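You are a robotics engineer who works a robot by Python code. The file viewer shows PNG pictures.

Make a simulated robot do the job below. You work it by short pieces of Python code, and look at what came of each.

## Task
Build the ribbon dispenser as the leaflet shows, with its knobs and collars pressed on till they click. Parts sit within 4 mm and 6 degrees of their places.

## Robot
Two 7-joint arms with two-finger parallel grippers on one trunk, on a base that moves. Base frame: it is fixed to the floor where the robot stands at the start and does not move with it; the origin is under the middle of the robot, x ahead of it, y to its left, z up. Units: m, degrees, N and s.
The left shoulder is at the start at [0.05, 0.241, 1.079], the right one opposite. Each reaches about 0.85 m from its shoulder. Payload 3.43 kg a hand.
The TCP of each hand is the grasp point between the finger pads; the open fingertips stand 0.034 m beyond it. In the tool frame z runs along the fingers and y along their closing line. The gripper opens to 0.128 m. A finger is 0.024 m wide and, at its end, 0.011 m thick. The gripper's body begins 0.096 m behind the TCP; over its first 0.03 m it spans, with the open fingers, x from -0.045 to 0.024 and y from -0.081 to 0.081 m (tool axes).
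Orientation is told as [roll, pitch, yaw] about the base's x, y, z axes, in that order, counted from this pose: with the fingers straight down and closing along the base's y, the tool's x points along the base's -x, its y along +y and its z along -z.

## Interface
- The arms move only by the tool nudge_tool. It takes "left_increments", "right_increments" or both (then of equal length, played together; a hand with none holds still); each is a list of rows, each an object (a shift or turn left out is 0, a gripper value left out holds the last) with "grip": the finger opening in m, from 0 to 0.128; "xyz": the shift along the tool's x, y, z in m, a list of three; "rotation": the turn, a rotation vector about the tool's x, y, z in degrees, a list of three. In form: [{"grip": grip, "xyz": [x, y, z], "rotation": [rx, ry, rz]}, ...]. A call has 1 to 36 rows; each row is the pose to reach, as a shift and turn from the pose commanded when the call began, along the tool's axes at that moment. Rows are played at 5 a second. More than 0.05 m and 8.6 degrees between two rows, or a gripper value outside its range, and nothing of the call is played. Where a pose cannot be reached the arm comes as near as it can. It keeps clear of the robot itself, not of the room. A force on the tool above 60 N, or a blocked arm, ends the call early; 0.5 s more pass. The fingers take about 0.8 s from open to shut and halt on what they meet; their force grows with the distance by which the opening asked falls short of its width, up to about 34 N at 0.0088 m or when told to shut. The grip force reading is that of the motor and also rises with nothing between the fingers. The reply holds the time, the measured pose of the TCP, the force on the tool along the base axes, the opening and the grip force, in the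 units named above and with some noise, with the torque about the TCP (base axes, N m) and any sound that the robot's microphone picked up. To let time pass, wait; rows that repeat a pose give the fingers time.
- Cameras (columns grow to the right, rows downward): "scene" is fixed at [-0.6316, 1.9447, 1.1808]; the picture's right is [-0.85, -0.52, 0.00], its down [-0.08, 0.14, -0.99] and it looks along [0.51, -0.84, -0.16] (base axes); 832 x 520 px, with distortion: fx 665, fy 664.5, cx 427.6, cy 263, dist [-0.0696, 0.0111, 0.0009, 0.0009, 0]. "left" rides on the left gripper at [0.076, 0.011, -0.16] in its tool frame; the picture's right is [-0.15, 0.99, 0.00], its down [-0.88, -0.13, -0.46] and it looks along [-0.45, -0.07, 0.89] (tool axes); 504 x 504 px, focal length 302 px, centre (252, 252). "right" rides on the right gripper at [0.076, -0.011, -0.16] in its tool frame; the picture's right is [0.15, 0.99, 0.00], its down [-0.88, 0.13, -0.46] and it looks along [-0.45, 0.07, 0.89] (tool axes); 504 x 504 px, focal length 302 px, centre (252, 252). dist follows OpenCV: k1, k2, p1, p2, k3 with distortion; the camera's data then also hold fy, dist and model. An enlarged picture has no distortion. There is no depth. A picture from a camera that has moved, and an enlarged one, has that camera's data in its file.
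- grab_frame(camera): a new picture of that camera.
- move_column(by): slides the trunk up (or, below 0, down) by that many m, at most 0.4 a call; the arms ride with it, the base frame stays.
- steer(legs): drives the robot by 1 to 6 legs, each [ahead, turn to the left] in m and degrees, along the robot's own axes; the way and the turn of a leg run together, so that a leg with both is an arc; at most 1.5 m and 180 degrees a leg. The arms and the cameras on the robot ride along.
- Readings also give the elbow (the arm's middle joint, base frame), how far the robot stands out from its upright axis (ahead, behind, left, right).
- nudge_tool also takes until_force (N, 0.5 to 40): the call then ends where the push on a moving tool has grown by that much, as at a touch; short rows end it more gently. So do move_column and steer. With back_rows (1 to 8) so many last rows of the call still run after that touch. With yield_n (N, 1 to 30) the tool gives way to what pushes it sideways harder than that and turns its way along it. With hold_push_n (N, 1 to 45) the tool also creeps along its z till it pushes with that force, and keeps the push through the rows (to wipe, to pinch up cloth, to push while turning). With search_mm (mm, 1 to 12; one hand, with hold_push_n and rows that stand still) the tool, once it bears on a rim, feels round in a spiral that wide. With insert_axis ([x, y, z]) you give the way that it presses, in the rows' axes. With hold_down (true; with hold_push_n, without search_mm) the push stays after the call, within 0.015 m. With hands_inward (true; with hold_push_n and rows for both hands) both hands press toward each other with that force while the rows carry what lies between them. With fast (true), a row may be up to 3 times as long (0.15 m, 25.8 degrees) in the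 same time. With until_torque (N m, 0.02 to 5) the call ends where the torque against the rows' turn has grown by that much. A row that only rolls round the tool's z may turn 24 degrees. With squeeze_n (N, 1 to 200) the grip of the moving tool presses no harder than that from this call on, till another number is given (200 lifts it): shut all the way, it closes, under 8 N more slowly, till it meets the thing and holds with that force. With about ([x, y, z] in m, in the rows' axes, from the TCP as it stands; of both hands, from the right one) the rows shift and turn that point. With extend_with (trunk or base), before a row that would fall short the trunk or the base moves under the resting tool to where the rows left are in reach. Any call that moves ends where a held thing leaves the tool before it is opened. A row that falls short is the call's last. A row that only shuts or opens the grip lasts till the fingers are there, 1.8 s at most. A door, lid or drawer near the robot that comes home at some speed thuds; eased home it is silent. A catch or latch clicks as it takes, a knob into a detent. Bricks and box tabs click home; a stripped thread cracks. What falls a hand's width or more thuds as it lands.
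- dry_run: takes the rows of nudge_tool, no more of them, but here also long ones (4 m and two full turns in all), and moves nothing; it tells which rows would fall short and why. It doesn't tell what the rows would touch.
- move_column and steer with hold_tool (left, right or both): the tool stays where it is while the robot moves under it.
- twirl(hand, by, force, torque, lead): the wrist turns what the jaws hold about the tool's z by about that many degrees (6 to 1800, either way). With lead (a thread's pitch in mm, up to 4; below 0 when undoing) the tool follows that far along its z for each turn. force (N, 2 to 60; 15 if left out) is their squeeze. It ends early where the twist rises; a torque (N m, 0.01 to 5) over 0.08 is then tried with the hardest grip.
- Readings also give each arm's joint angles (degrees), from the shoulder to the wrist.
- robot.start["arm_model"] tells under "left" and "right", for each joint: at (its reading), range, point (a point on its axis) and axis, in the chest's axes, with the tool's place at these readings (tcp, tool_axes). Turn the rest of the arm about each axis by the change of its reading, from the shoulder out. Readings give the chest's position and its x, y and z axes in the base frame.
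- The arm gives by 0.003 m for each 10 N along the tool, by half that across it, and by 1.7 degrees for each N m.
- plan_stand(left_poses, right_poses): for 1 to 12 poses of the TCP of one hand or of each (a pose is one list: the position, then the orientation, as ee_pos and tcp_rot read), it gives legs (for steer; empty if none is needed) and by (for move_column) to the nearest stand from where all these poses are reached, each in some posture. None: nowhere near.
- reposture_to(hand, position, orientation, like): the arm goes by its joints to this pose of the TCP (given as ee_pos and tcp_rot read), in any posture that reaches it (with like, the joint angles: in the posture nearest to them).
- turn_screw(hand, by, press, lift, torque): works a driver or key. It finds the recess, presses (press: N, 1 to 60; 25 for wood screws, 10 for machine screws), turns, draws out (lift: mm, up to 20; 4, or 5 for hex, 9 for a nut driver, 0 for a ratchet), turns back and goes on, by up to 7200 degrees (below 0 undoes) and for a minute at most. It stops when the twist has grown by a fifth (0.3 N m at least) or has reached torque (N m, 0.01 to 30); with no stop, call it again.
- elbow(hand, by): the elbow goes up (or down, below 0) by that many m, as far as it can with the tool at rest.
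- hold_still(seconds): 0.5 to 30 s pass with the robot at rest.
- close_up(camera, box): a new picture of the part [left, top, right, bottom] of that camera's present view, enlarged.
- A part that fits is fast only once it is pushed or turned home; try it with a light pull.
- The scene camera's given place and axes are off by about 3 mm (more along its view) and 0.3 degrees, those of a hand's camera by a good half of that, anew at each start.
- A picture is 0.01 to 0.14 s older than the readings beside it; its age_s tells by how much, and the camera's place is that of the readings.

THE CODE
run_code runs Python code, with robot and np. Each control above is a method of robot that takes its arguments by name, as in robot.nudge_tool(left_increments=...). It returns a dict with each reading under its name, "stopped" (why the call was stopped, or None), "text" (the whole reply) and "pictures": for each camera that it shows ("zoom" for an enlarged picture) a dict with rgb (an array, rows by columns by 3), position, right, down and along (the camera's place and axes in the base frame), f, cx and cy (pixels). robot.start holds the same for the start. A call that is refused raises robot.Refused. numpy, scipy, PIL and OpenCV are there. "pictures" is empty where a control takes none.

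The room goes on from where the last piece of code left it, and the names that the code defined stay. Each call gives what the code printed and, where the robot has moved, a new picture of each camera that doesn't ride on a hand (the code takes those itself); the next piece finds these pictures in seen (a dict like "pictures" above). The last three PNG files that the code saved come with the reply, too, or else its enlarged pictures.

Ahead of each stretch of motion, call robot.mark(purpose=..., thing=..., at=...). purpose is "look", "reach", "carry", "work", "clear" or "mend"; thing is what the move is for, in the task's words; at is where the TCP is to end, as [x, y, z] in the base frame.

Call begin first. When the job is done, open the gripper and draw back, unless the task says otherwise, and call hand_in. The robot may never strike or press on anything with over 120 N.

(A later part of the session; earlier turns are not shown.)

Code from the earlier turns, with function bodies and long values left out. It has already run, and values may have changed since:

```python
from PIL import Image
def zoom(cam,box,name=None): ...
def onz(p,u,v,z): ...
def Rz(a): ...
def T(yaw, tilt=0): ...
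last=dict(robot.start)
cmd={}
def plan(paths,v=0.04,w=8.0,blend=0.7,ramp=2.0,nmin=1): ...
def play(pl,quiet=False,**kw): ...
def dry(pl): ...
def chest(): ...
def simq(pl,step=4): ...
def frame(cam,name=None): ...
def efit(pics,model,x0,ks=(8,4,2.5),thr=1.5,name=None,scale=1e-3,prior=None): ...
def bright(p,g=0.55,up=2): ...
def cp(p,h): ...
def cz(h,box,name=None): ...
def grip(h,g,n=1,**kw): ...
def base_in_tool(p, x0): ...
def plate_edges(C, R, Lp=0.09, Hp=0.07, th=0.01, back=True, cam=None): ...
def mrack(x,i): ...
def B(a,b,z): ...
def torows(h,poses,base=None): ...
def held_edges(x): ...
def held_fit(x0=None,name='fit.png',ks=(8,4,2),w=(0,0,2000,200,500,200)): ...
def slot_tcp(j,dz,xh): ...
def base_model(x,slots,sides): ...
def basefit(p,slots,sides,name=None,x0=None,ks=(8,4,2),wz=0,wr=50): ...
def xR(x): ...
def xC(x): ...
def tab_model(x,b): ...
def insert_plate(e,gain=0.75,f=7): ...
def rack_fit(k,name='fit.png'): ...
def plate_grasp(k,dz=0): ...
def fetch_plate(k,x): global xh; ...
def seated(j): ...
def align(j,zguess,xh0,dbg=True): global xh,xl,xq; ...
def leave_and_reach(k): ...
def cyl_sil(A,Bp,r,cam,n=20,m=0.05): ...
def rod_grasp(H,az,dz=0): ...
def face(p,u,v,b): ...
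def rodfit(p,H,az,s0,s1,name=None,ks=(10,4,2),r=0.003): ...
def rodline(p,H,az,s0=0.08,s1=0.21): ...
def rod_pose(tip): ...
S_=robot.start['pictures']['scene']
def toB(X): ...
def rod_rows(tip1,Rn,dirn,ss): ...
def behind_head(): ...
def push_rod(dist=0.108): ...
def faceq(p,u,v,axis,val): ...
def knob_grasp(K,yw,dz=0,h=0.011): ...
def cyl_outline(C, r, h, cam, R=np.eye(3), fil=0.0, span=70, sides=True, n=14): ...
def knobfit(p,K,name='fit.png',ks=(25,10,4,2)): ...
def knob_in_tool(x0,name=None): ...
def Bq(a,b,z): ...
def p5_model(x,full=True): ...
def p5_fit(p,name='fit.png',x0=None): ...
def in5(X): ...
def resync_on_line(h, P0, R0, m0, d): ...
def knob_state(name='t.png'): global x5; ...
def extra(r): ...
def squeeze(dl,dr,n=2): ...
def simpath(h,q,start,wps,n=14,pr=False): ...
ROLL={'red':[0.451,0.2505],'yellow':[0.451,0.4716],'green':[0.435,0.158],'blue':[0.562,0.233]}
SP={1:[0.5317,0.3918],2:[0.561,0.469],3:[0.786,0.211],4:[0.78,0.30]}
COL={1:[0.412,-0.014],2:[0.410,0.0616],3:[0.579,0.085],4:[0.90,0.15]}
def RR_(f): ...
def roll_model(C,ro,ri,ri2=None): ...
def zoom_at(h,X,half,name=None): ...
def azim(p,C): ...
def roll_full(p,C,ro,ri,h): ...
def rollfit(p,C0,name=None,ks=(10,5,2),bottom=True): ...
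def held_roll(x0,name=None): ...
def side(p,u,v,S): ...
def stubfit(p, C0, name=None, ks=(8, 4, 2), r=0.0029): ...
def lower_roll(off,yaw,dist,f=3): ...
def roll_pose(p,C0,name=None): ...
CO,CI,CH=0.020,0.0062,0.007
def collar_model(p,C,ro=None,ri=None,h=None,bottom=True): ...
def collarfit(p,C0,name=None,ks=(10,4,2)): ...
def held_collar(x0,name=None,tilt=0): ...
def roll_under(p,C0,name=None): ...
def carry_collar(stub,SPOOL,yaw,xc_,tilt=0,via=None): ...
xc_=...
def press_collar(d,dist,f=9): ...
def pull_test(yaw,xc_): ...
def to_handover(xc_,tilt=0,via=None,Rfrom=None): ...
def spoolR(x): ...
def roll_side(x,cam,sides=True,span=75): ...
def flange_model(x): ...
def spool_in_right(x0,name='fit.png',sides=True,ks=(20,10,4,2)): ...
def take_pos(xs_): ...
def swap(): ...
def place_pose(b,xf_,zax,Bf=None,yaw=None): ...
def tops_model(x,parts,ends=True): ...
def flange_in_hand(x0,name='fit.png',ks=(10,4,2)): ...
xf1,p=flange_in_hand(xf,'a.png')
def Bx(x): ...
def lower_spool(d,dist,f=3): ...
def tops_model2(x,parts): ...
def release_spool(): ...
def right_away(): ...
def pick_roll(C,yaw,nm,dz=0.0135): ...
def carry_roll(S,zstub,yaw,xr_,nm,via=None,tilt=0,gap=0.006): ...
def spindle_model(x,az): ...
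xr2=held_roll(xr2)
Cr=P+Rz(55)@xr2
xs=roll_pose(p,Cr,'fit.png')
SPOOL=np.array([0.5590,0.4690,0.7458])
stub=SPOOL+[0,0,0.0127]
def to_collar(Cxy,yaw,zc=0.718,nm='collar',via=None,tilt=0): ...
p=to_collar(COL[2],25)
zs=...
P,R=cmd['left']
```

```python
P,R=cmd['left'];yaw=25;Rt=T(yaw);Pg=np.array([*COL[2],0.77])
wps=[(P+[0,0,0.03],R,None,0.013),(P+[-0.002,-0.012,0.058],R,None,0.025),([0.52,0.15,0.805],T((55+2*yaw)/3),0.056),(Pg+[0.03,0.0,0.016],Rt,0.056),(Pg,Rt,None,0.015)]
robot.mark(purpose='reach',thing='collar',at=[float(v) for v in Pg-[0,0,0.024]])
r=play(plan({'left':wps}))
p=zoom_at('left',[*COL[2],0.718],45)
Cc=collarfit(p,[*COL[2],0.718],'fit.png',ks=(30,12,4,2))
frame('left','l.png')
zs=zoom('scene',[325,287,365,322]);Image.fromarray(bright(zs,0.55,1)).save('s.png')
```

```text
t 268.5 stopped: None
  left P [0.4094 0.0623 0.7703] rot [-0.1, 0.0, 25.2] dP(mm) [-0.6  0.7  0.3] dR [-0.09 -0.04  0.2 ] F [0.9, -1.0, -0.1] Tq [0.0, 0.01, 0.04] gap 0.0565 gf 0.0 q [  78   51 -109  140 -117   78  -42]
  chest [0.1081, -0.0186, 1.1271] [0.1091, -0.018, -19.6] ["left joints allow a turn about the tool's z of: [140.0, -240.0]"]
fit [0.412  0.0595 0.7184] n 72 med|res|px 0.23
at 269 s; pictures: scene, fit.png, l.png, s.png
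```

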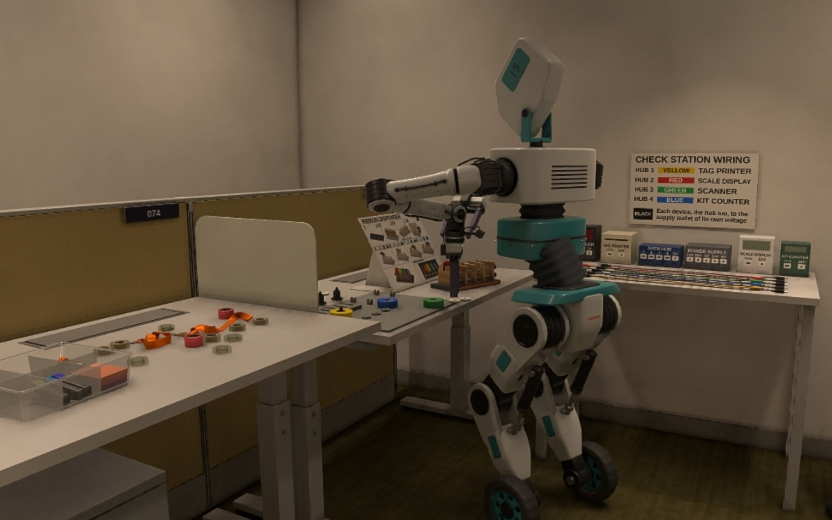

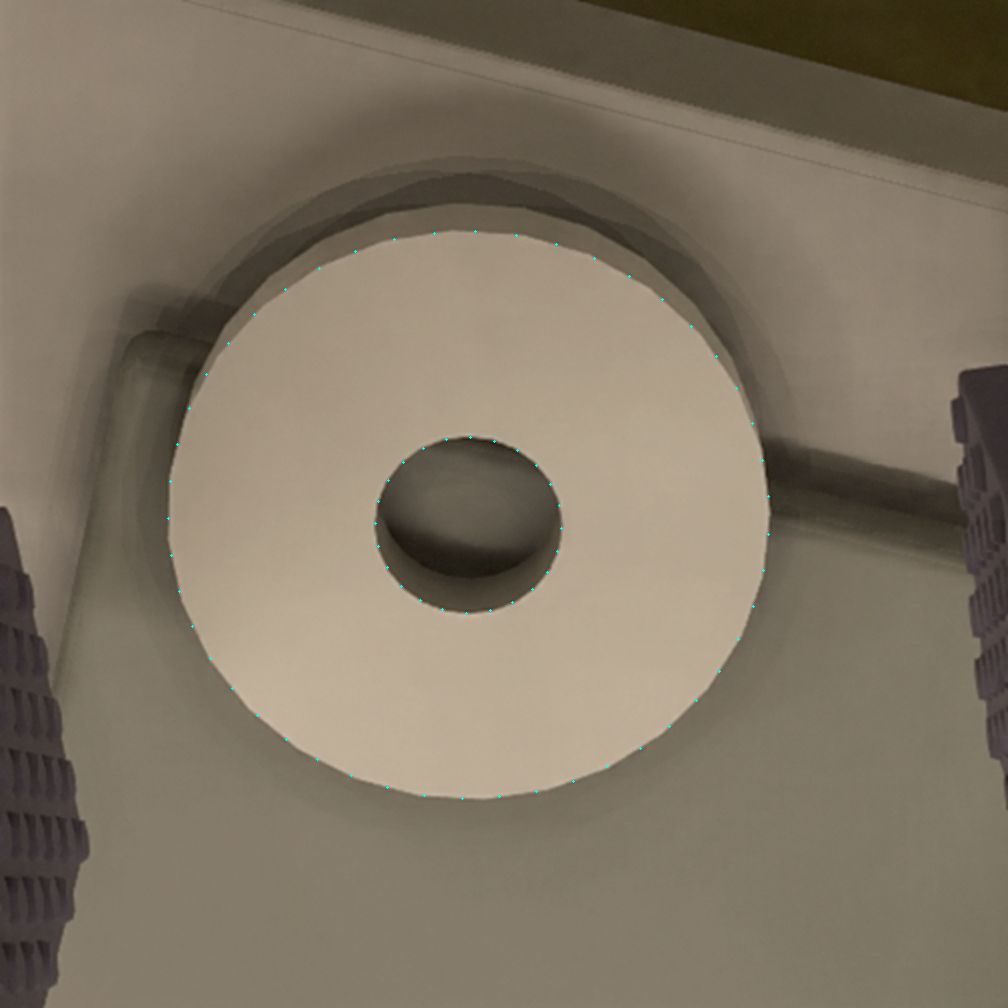

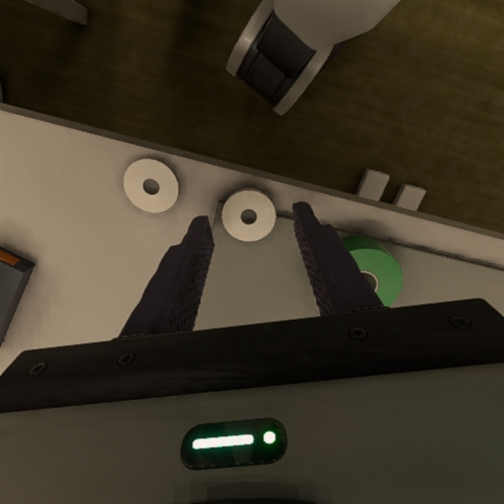

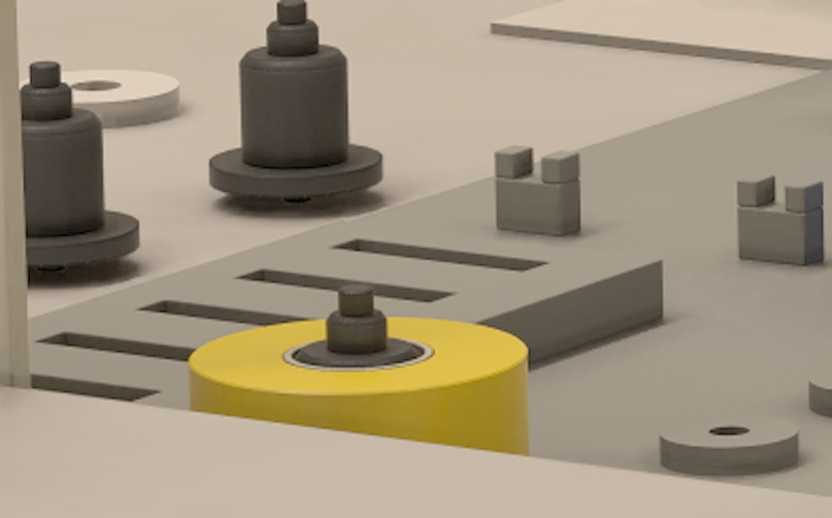

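```python
def pick_collar(Cc,yaw,tilt=0,dz=0.0285):
    Rt=T(yaw,tilt);Pg=np.array(Cc)-dz*Rt[:,2]
    robot.mark(purpose='reach',thing='collar',at=[float(v) for v in Pg])
    r=play(plan({'left':[(Pg+[0,0,0.012],Rt),(Pg,Rt,None,0.004)]},v=0.006),until_force=2.5)
    P,R=cmd['left'];x=held_collar(Rz(-yaw)@(Cc-P),'a.png',tilt)
    if r['stopped'] or np.linalg.norm(x-Rz(-yaw)@(Cc-P))>0.002: return None
    r=grip('left',0.0)
    return held_collar(x,'fit.png',tilt) if 0.036<r['left_finger_gap']<0.041 else None
print('prev xc_',xc_)
xc2=pick_collar(Cc,25);print(xc2)
```

```text
prev xc_ [-0.0005 -0.0002 -0.0287]
t 270.2 stopped: None
  left P [0.4103 0.0612 0.7463] rot [-0.1, 0.1, 25.2] dP(mm) [-1.7  1.7 -0.6] dR [-0.13  0.05  0.2 ] F [0.7, -0.7, 0.7] Tq [0.01, -0.03, 0.03] gap 0.0565 gf 0.2 q [  75   50 -111  137 -121   76  -42]
  chest [0.1081, -0.0186, 1.1272] [0.1091, -0.018, -19.6] ["left joints allow a turn about the tool's z of: [140.0, -250.0]"]
fit [-0.0005 -0.0005 -0.0289] n 72 med|res|px 0.16
t 271.3 stopped: None
  left P [0.4103 0.0613 0.7463] rot [-0.1, 0.0, 24.9] dP(mm) [-1.7  1.8 -0.6] dR [-0.09 -0.04 -0.1 ] F [-0.3, 0.1, 0.3] Tq [0.0, 0.0, -0.02] gap 0.0382 gf 33.9 q [  75   50 -111  137 -121   76  -43]
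  chest [0.1081, -0.0186, 1.1271] [0.1091, -0.018, -19.6] ["left joints allow a turn about the tool's z of: [140.0, -250.0]"]
fit [-0.0003 -0.0002 -0.0287] n 72 med|res|px 0.17
[-0.0003 -0.0002 -0.0287]
at 271 s; pictures: scene, a.png, fit.png
```

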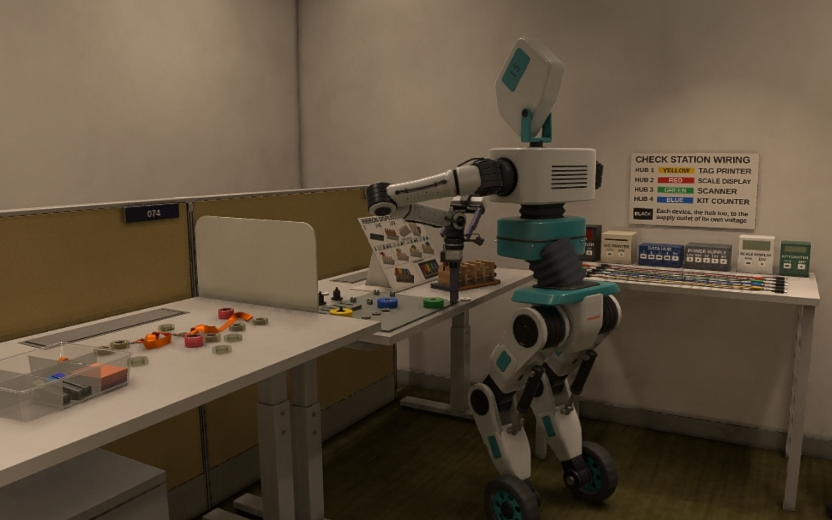

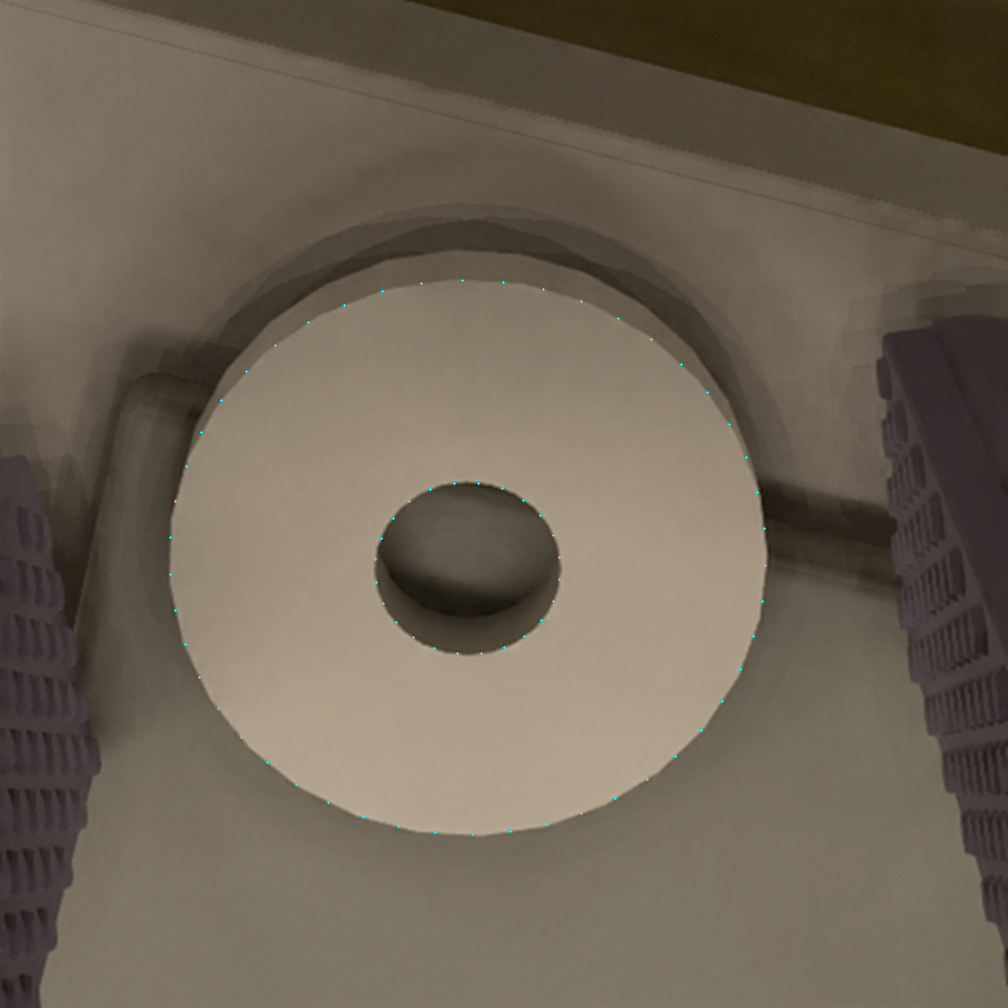

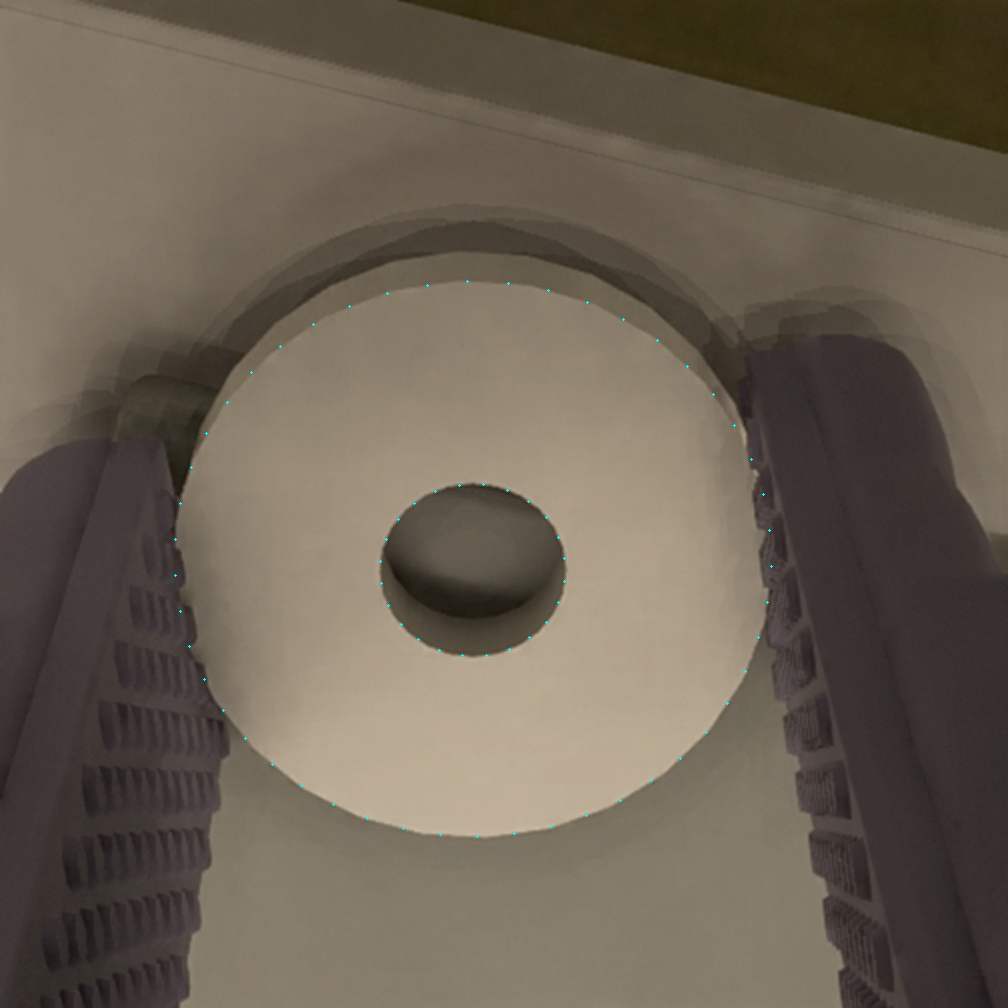

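```python
def carry_collar(stub,SPOOL,yaw,xc_,tilt=0,via=None,first=None):
    P,R=cmd['left'];Rt=T(yaw,tilt)
    Pt=stub+[0,0,CH+0.004]-Rz(yaw)@xc_
    robot.mark(purpose='carry',thing='collar',at=[float(v) for v in Pt-[0,0,0.0155]])
    prev=np.array(via[-1][0]) if via else P
    dirv=np.r_[(Pt-prev)[:2],0];dirv/=np.linalg.norm(dirv)
    first=first or [(P+[0,0,0.025],R,None,0.015),(P+[0,0,0.06]+dirv*0.02,R,None,0.025)]
    pl=plan({'left':first+(via or [])+[(Pt+[0,0,0.02]-dirv*0.03,Rt),(Pt+[0,0,0.01],Rt,None,0.02),(Pt,Rt,None,0.007)]})
    r=dry(pl)
    if 'every row is in reach' not in r['text']: simq(pl);return None,None
    r=play(pl)
    return collar_off(stub,SPOOL,yaw,xc_,tilt)
def collar_off(stub,SPOOL,yaw,xc_,tilt=0):
    x2=held_collar(xc_,None,tilt);p=cz('left',[180,140,330,290])
    Cr=roll_under(p,SPOOL,'fit.png');P,R=cmd['left']
    off=(Cr+stub-SPOOL)-(P+Rz(yaw)@x2);print('stub top from collar top centre',off*1000,'scene right',off[:2]@np.array(S_['right'])[:2]*1000)
    return off,x2
P,R=cmd['left']
off,xc2=carry_collar(stub,SPOOL,55,xc2,first=[(P+[0.001,0,0.02],R,None,0.012),(P+[0.035,0.005,0.045],R,None,0.025)],via=[([0.52,0.15,0.81],T(35))])
zs=zoom('scene',[325,287,365,322]);Image.fromarray(bright(zs,0.55,1)).save('s.png')
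```

```text
19 rows; every row is in reach
t 275.4 stopped: None
  left P [0.5579 0.4695 0.7986] rot [0.5, -0.3, 55.0] dP(mm) [-1.1  0.1  0.4] dR [0.53 0.24 0.  ] F [0.4, 0.0, -0.2] Tq [-0.01, 0.01, 0.0] gap 0.0382 gf 33.8 q [  87  107 -105   97  -92   73 -114]
  chest [0.1092, -0.0176, 1.1283] [0.1091, -0.018, -19.6] ["left joints allow a turn about the tool's z of: [50.0, -280.0]"]
fit [-0.0003 -0.0002 -0.0288] n 69 med|res|px 0.12
fit [0.5596 0.4688 0.7464] n 57 med|res|px 0.33
stub top from collar top centre [  0.5581  -0.2202 -10.4181] scene right -0.36206591631563695
at 275 s; pictures: scene, fit.png, s.png
```

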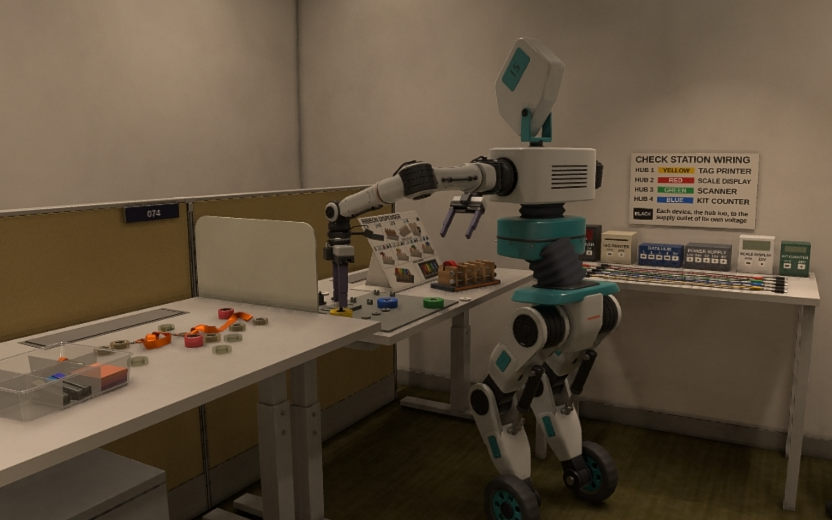

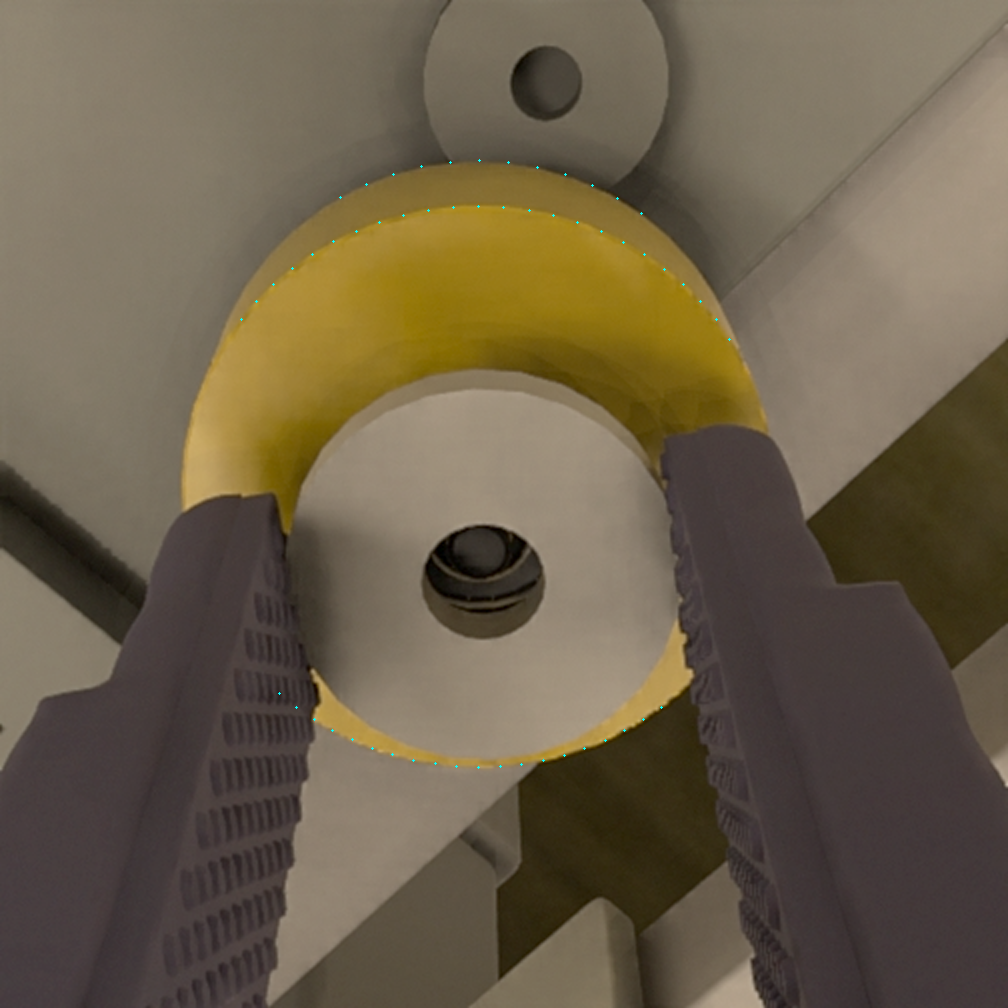

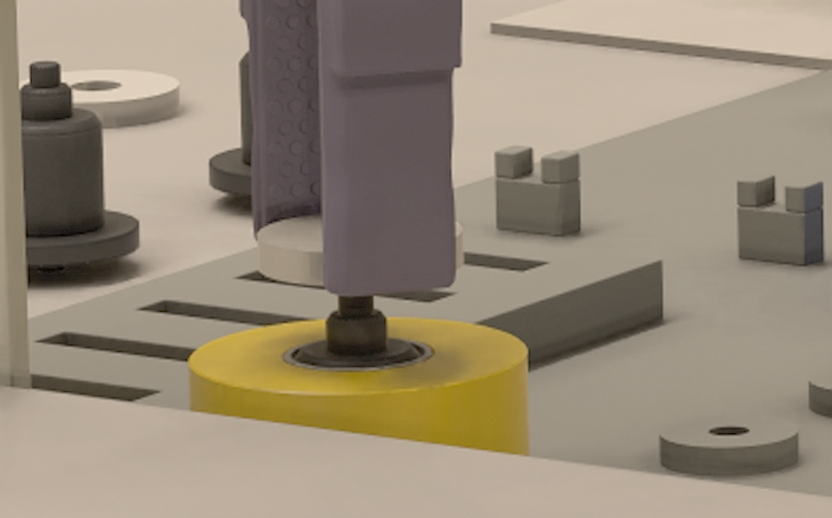

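```python
p=cz('left',[180,140,330,290]);P,R=cmd['left'];Ct=P+Rz(55)@xc2
st=onz(p,239.3,275.3,Ct[2]-0.011);print('direct',(st-Ct)*1000)
d=np.r_[(0.5*(st-Ct)[:2]+0.5*np.array([0.00086,-0.00004]))*0.85,0];print(d*1000)
if np.linalg.norm(d)<0.0015:
    r=press_collar(d,0.0148)
    zs=zoom('scene',[325,287,365,322]);Image.fromarray(bright(zs,0.55,1)).save('s.png')
    p=cz('left',[180,140,330,290],'z.png')
```

```text
direct [  0.9584   0.3918 -11.    ]
[0.7728 0.1495 0.    ]
t 277.7 stopped: None
  left P [0.5604 0.4705 0.7815] rot [0.0, -0.1, 55.0] dP(mm) [0.6 1.  0.5] dR [ 0.08 -0.06 -0.  ] F [-0.5, 0.1, 2.7] Tq [0.03, -0.02, 0.01] gap 0.0382 gf 34.1 q [  86  105 -107   96  -91   69 -115]
  chest [0.109, -0.0178, 1.1284] [0.1091, -0.018, -19.6] ["left joints allow a turn about the tool's z of: [50.0, -280.0]", 'heard: snap']
sank 17.100000000000005 ['heard: snap']
at 278 s; pictures: scene, s.png, z.png
```

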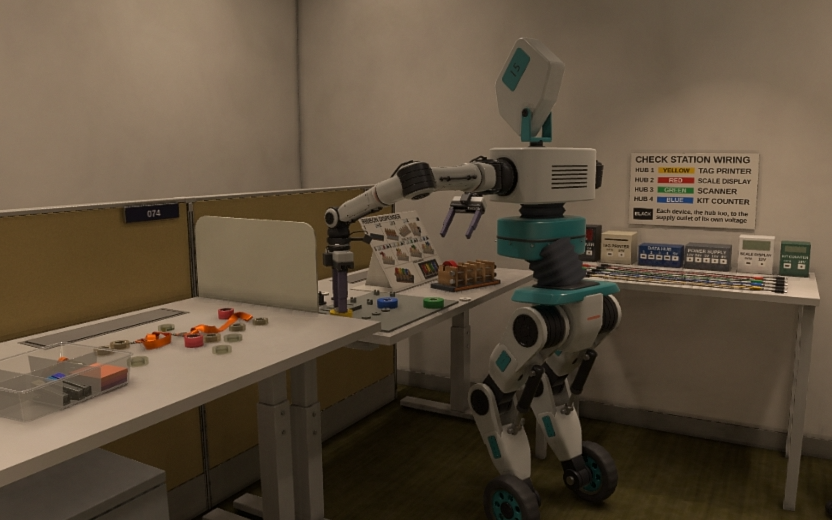

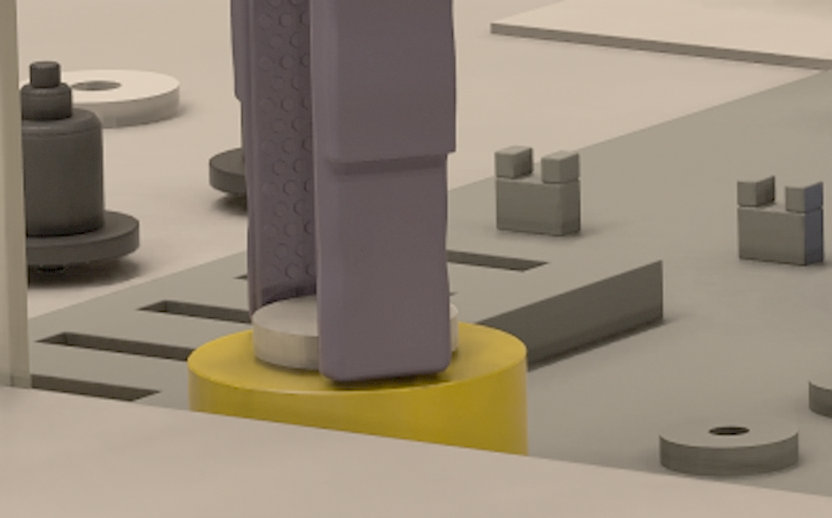

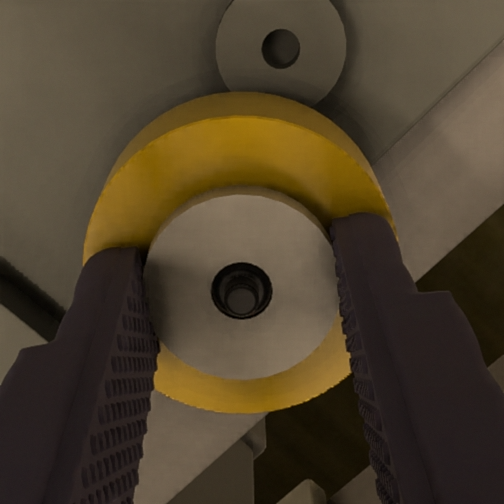

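```python
ok=pull_test(55,xc2);print(ok)
if ok:
    r=to_handover(xc2,via=[([0.555,0.39,0.865],T(50))])
    xs_,p=spool_in_right([-0.005,0.0036,0.0826,0,0],'a.png')
    frame('right','r.png')
```

```text
fit [0.5592 0.4685 0.7658] n 40 med|res|px 0.28
roll top below collar top [0.5888 0.6741 6.4634] F [-0.6, 0.9, -1.2] gap 0.0382 []
True
19 rows; every row is in reach
t 283.1 stopped: None
  left P [ 0.5453 -0.0108  0.9035] rot [-44.9, 0.5, -0.3] dP(mm) [-0.  -0.6 -1. ] dR [ 0.1  0.5 -0.3] F [-0.2, -0.3, -0.9] Tq [0.0, -0.01, 0.02] gap 0.0382 gf 34.2 q [  92   74 -104  125  -75   39 -120]
  right P [ 0.5471 -0.1026  0.9244] rot [-0.1, -45.0, 89.9] dP(mm) [ 2.1 -1.7 -1.5] dR [-0.   -0.07 -0.17] F [-0.1, -0.3, 0.3] Tq [0.02, -0.02, 0.02] gap 0.0897 gf 0.0 q [  98   21 -107   86  -39   51  112]
  chest [0.1078, -0.0184, 1.1272] [0.1091, -0.018, -19.6] ["left joints allow a turn about the tool's z of: [50.0, -300.0]", "right joints allow a turn about the tool's z of: [100.0, -300.0]"]
fit [-0.0043  0.0039  0.0844  0.0005 -0.    ] n 76 med|res|px 0.67
at 283 s; pictures: scene, fit.png, a.png, r.png
```

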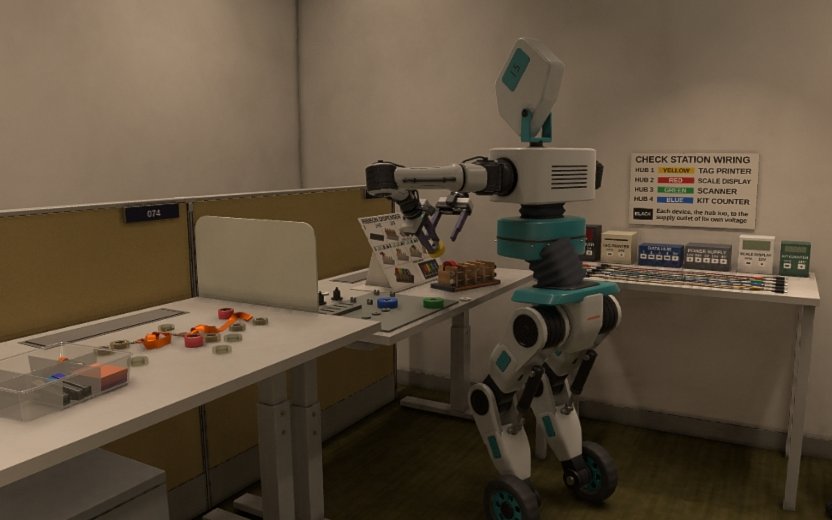

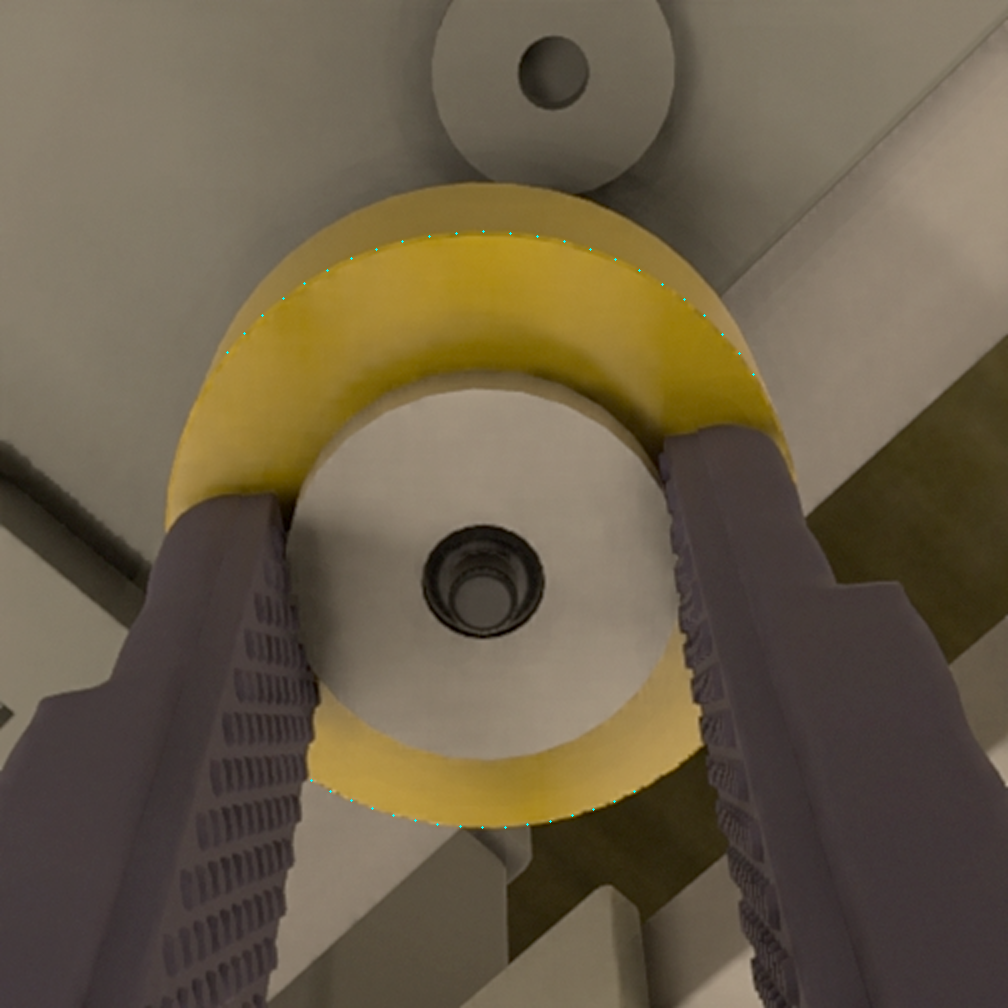

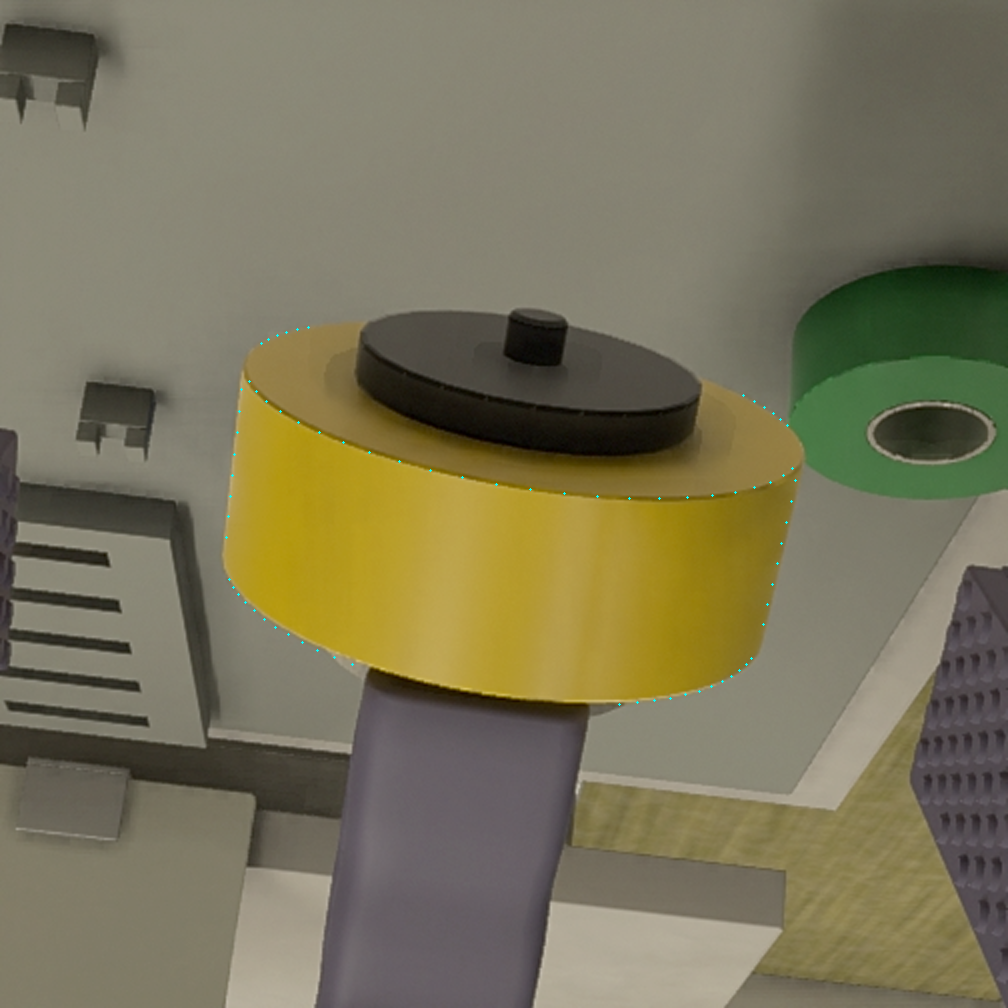

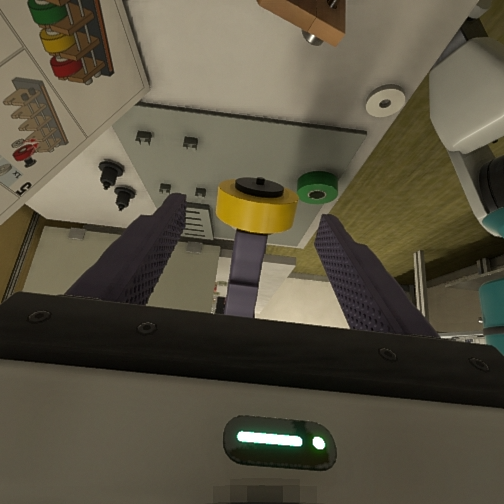

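```python
xs_,p=take_pos(xs_)
print(last['left_force'],last['right_force'])
```

```text
t 284.8 stopped: None
  right P [ 0.5425 -0.0573  0.8858] rot [-0.1, -45.0, 90.0] dP(mm) [ 1.4 -1.5 -1.1] dR [ 0.   -0.07 -0.07] F [-0.6, 0.5, 0.1] Tq [0.03, -0.01, -0.03] gap 0.0897 gf 0.0 q [  94   15 -109   85  -42   44  114]
  chest [0.1078, -0.0183, 1.1272] [0.1091, -0.018, -19.6] ["right joints allow a turn about the tool's z of: [100.0, -300.0]"]
fit [-0.0002  0.0003  0.0232  0.0007  0.0001] n 76 med|res|px 0.81
[0.6, 0.0, 0.1] [-0.6, 0.5, 0.1]
at 285 s; pictures: scene, fit.png
```

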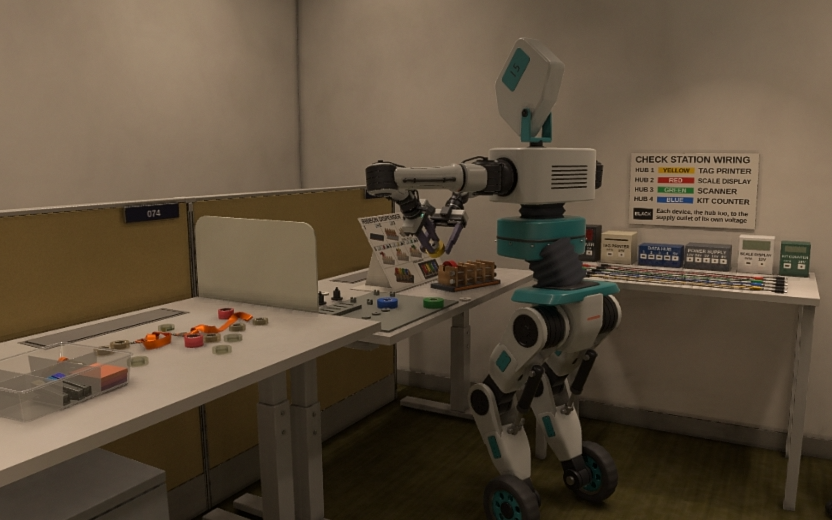

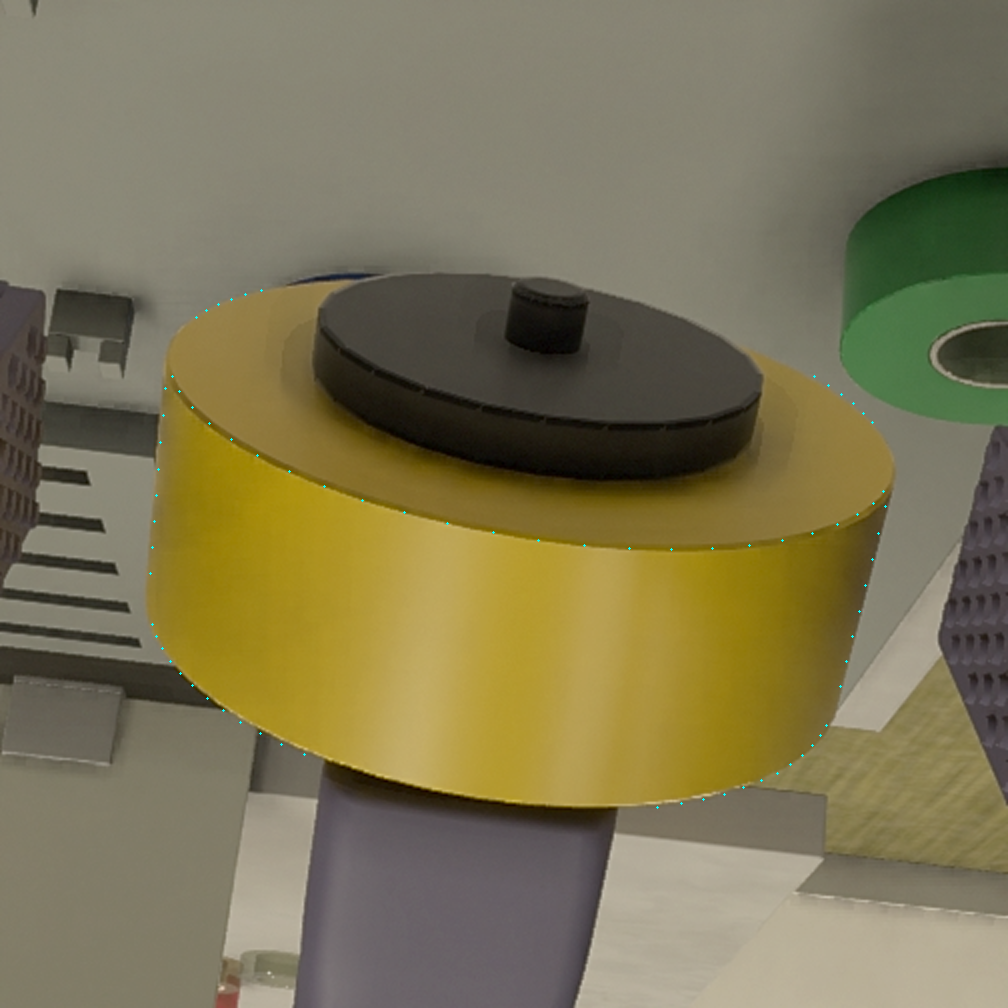

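```python
ok=swap();print(ok)
xf2,p=flange_in_hand(xf1,'a.png')
xs2=efit([p],lambda x,i:roll_side(x,p['position'],True),xs_,ks=(8,4,2),name='fit.png')
G=np.array(ROLL['green'])
ch,hd=chest();print(ch,hd)
q0=np.array(last['left_joint angles'])
for nm,Pq,Rq in [('green hover',[*G,0.785],T(15)),('green',[*G,0.748],T(15)),('S3',[*SP[3],0.80],T(15)),('S3low',[*SP[3],0.755],T(15)),('S4',[*SP[4],0.80],T(15)),('S4low',[*SP[4],0.755],T(15)),('C4',[*COL[4],0.742],T(0)),('C4 t10',[COL[4][0]-0.005,COL[4][1],0.742],T(0,10)),('C4 t20',[COL[4][0]-0.01,COL[4][1],0.742],T(0,20))]:
    print(nm,simpath('left',q0,cmd['left'],[([0.55,0.15,0.82],T(10)),(Pq,Rq)]))
```

```text
t 286.1 stopped: None
  right P [ 0.5425 -0.0577  0.886 ] rot [0.1, -44.9, 90.0] dP(mm) [ 1.4 -1.9 -0.9] dR [-0.1   0.07  0.07] F [0.1, 0.4, -0.4] Tq [-0.02, -0.01, -0.02] gap 0.0647 gf 34.0 q [  94   15 -109   85  -42   44  114]
  chest [0.1077, -0.0183, 1.1272] [0.1091, -0.018, -19.6] ["right joints allow a turn about the tool's z of: [100.0, -300.0]"]
left F [-0.1, 0.6, -1.1]
right F [0.1, -0.2, -0.2] []
True
fit [ 0.0173  0.0004  0.0256 -0.0002  0.0002] n 62 med|res|px 0.14
fit [-0.0006 -0.      0.023  -0.0001  0.0002] n 69 med|res|px 0.28
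[ 0.1077 -0.0183  1.1272] -19.6
green hover (array([  77.1008,   77.7374, -106.0079,  143.6632, -115.2438,   75.7963,  -75.8934]), 0, np.float64(0.0), np.float64(8.8), 60)
green (array([  71.2098,   75.0489, -108.1285,  139.7173, -122.1139,   71.4378,  -74.5528]), 4, np.float64(0.0), np.float64(9.2), 62)
S3 (array([  83.7806,   48.4136,  -97.8882,   55.6353,  -86.293 ,   77.327 , -138.3142]), 18, np.float64(0.0), np.float64(11.9), 105)
S3low (array([  78.7131,   45.9177,  -97.9335,   51.2664,  -86.0495,   72.5828, -140.1173]), 18, np.float64(0.0), np.float64(12.1), 109)
S4 (array([  83.2173,   56.5678,  -97.8856,   53.6624,  -84.9176,   76.8875, -148.641 ]), 18, np.float64(0.0), np.float64(12.6), 107)
S4low (array([  77.763 ,   53.8203,  -97.889 ,   49.1334,  -83.7076,   71.8577, -150.5992]), 18, np.float64(0.0), np.float64(12.8), 110)
C4 (array([  76.3571,   23.6058,  -95.6713,   16.3239,  -81.9853,   72.3276, -164.9183]), 7, np.float64(64.2), np.float64(14.7), 145)
C4 t10 (array([  74.8246,   17.0224,  -92.8987,    3.5877,  -84.1274,   64.3293, -172.    ]), 0, np.float64(25.8), np.float64(14.6), 156)
C4 t20 (array([  75.1561,   30.2173,  -95.7167,   31.5101,  -94.1005,   53.7059, -155.1841]), 17, np.float64(0.0), np.float64(14.5), 128)
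at 287 s; pictures: scene, a.png, fit.png
```

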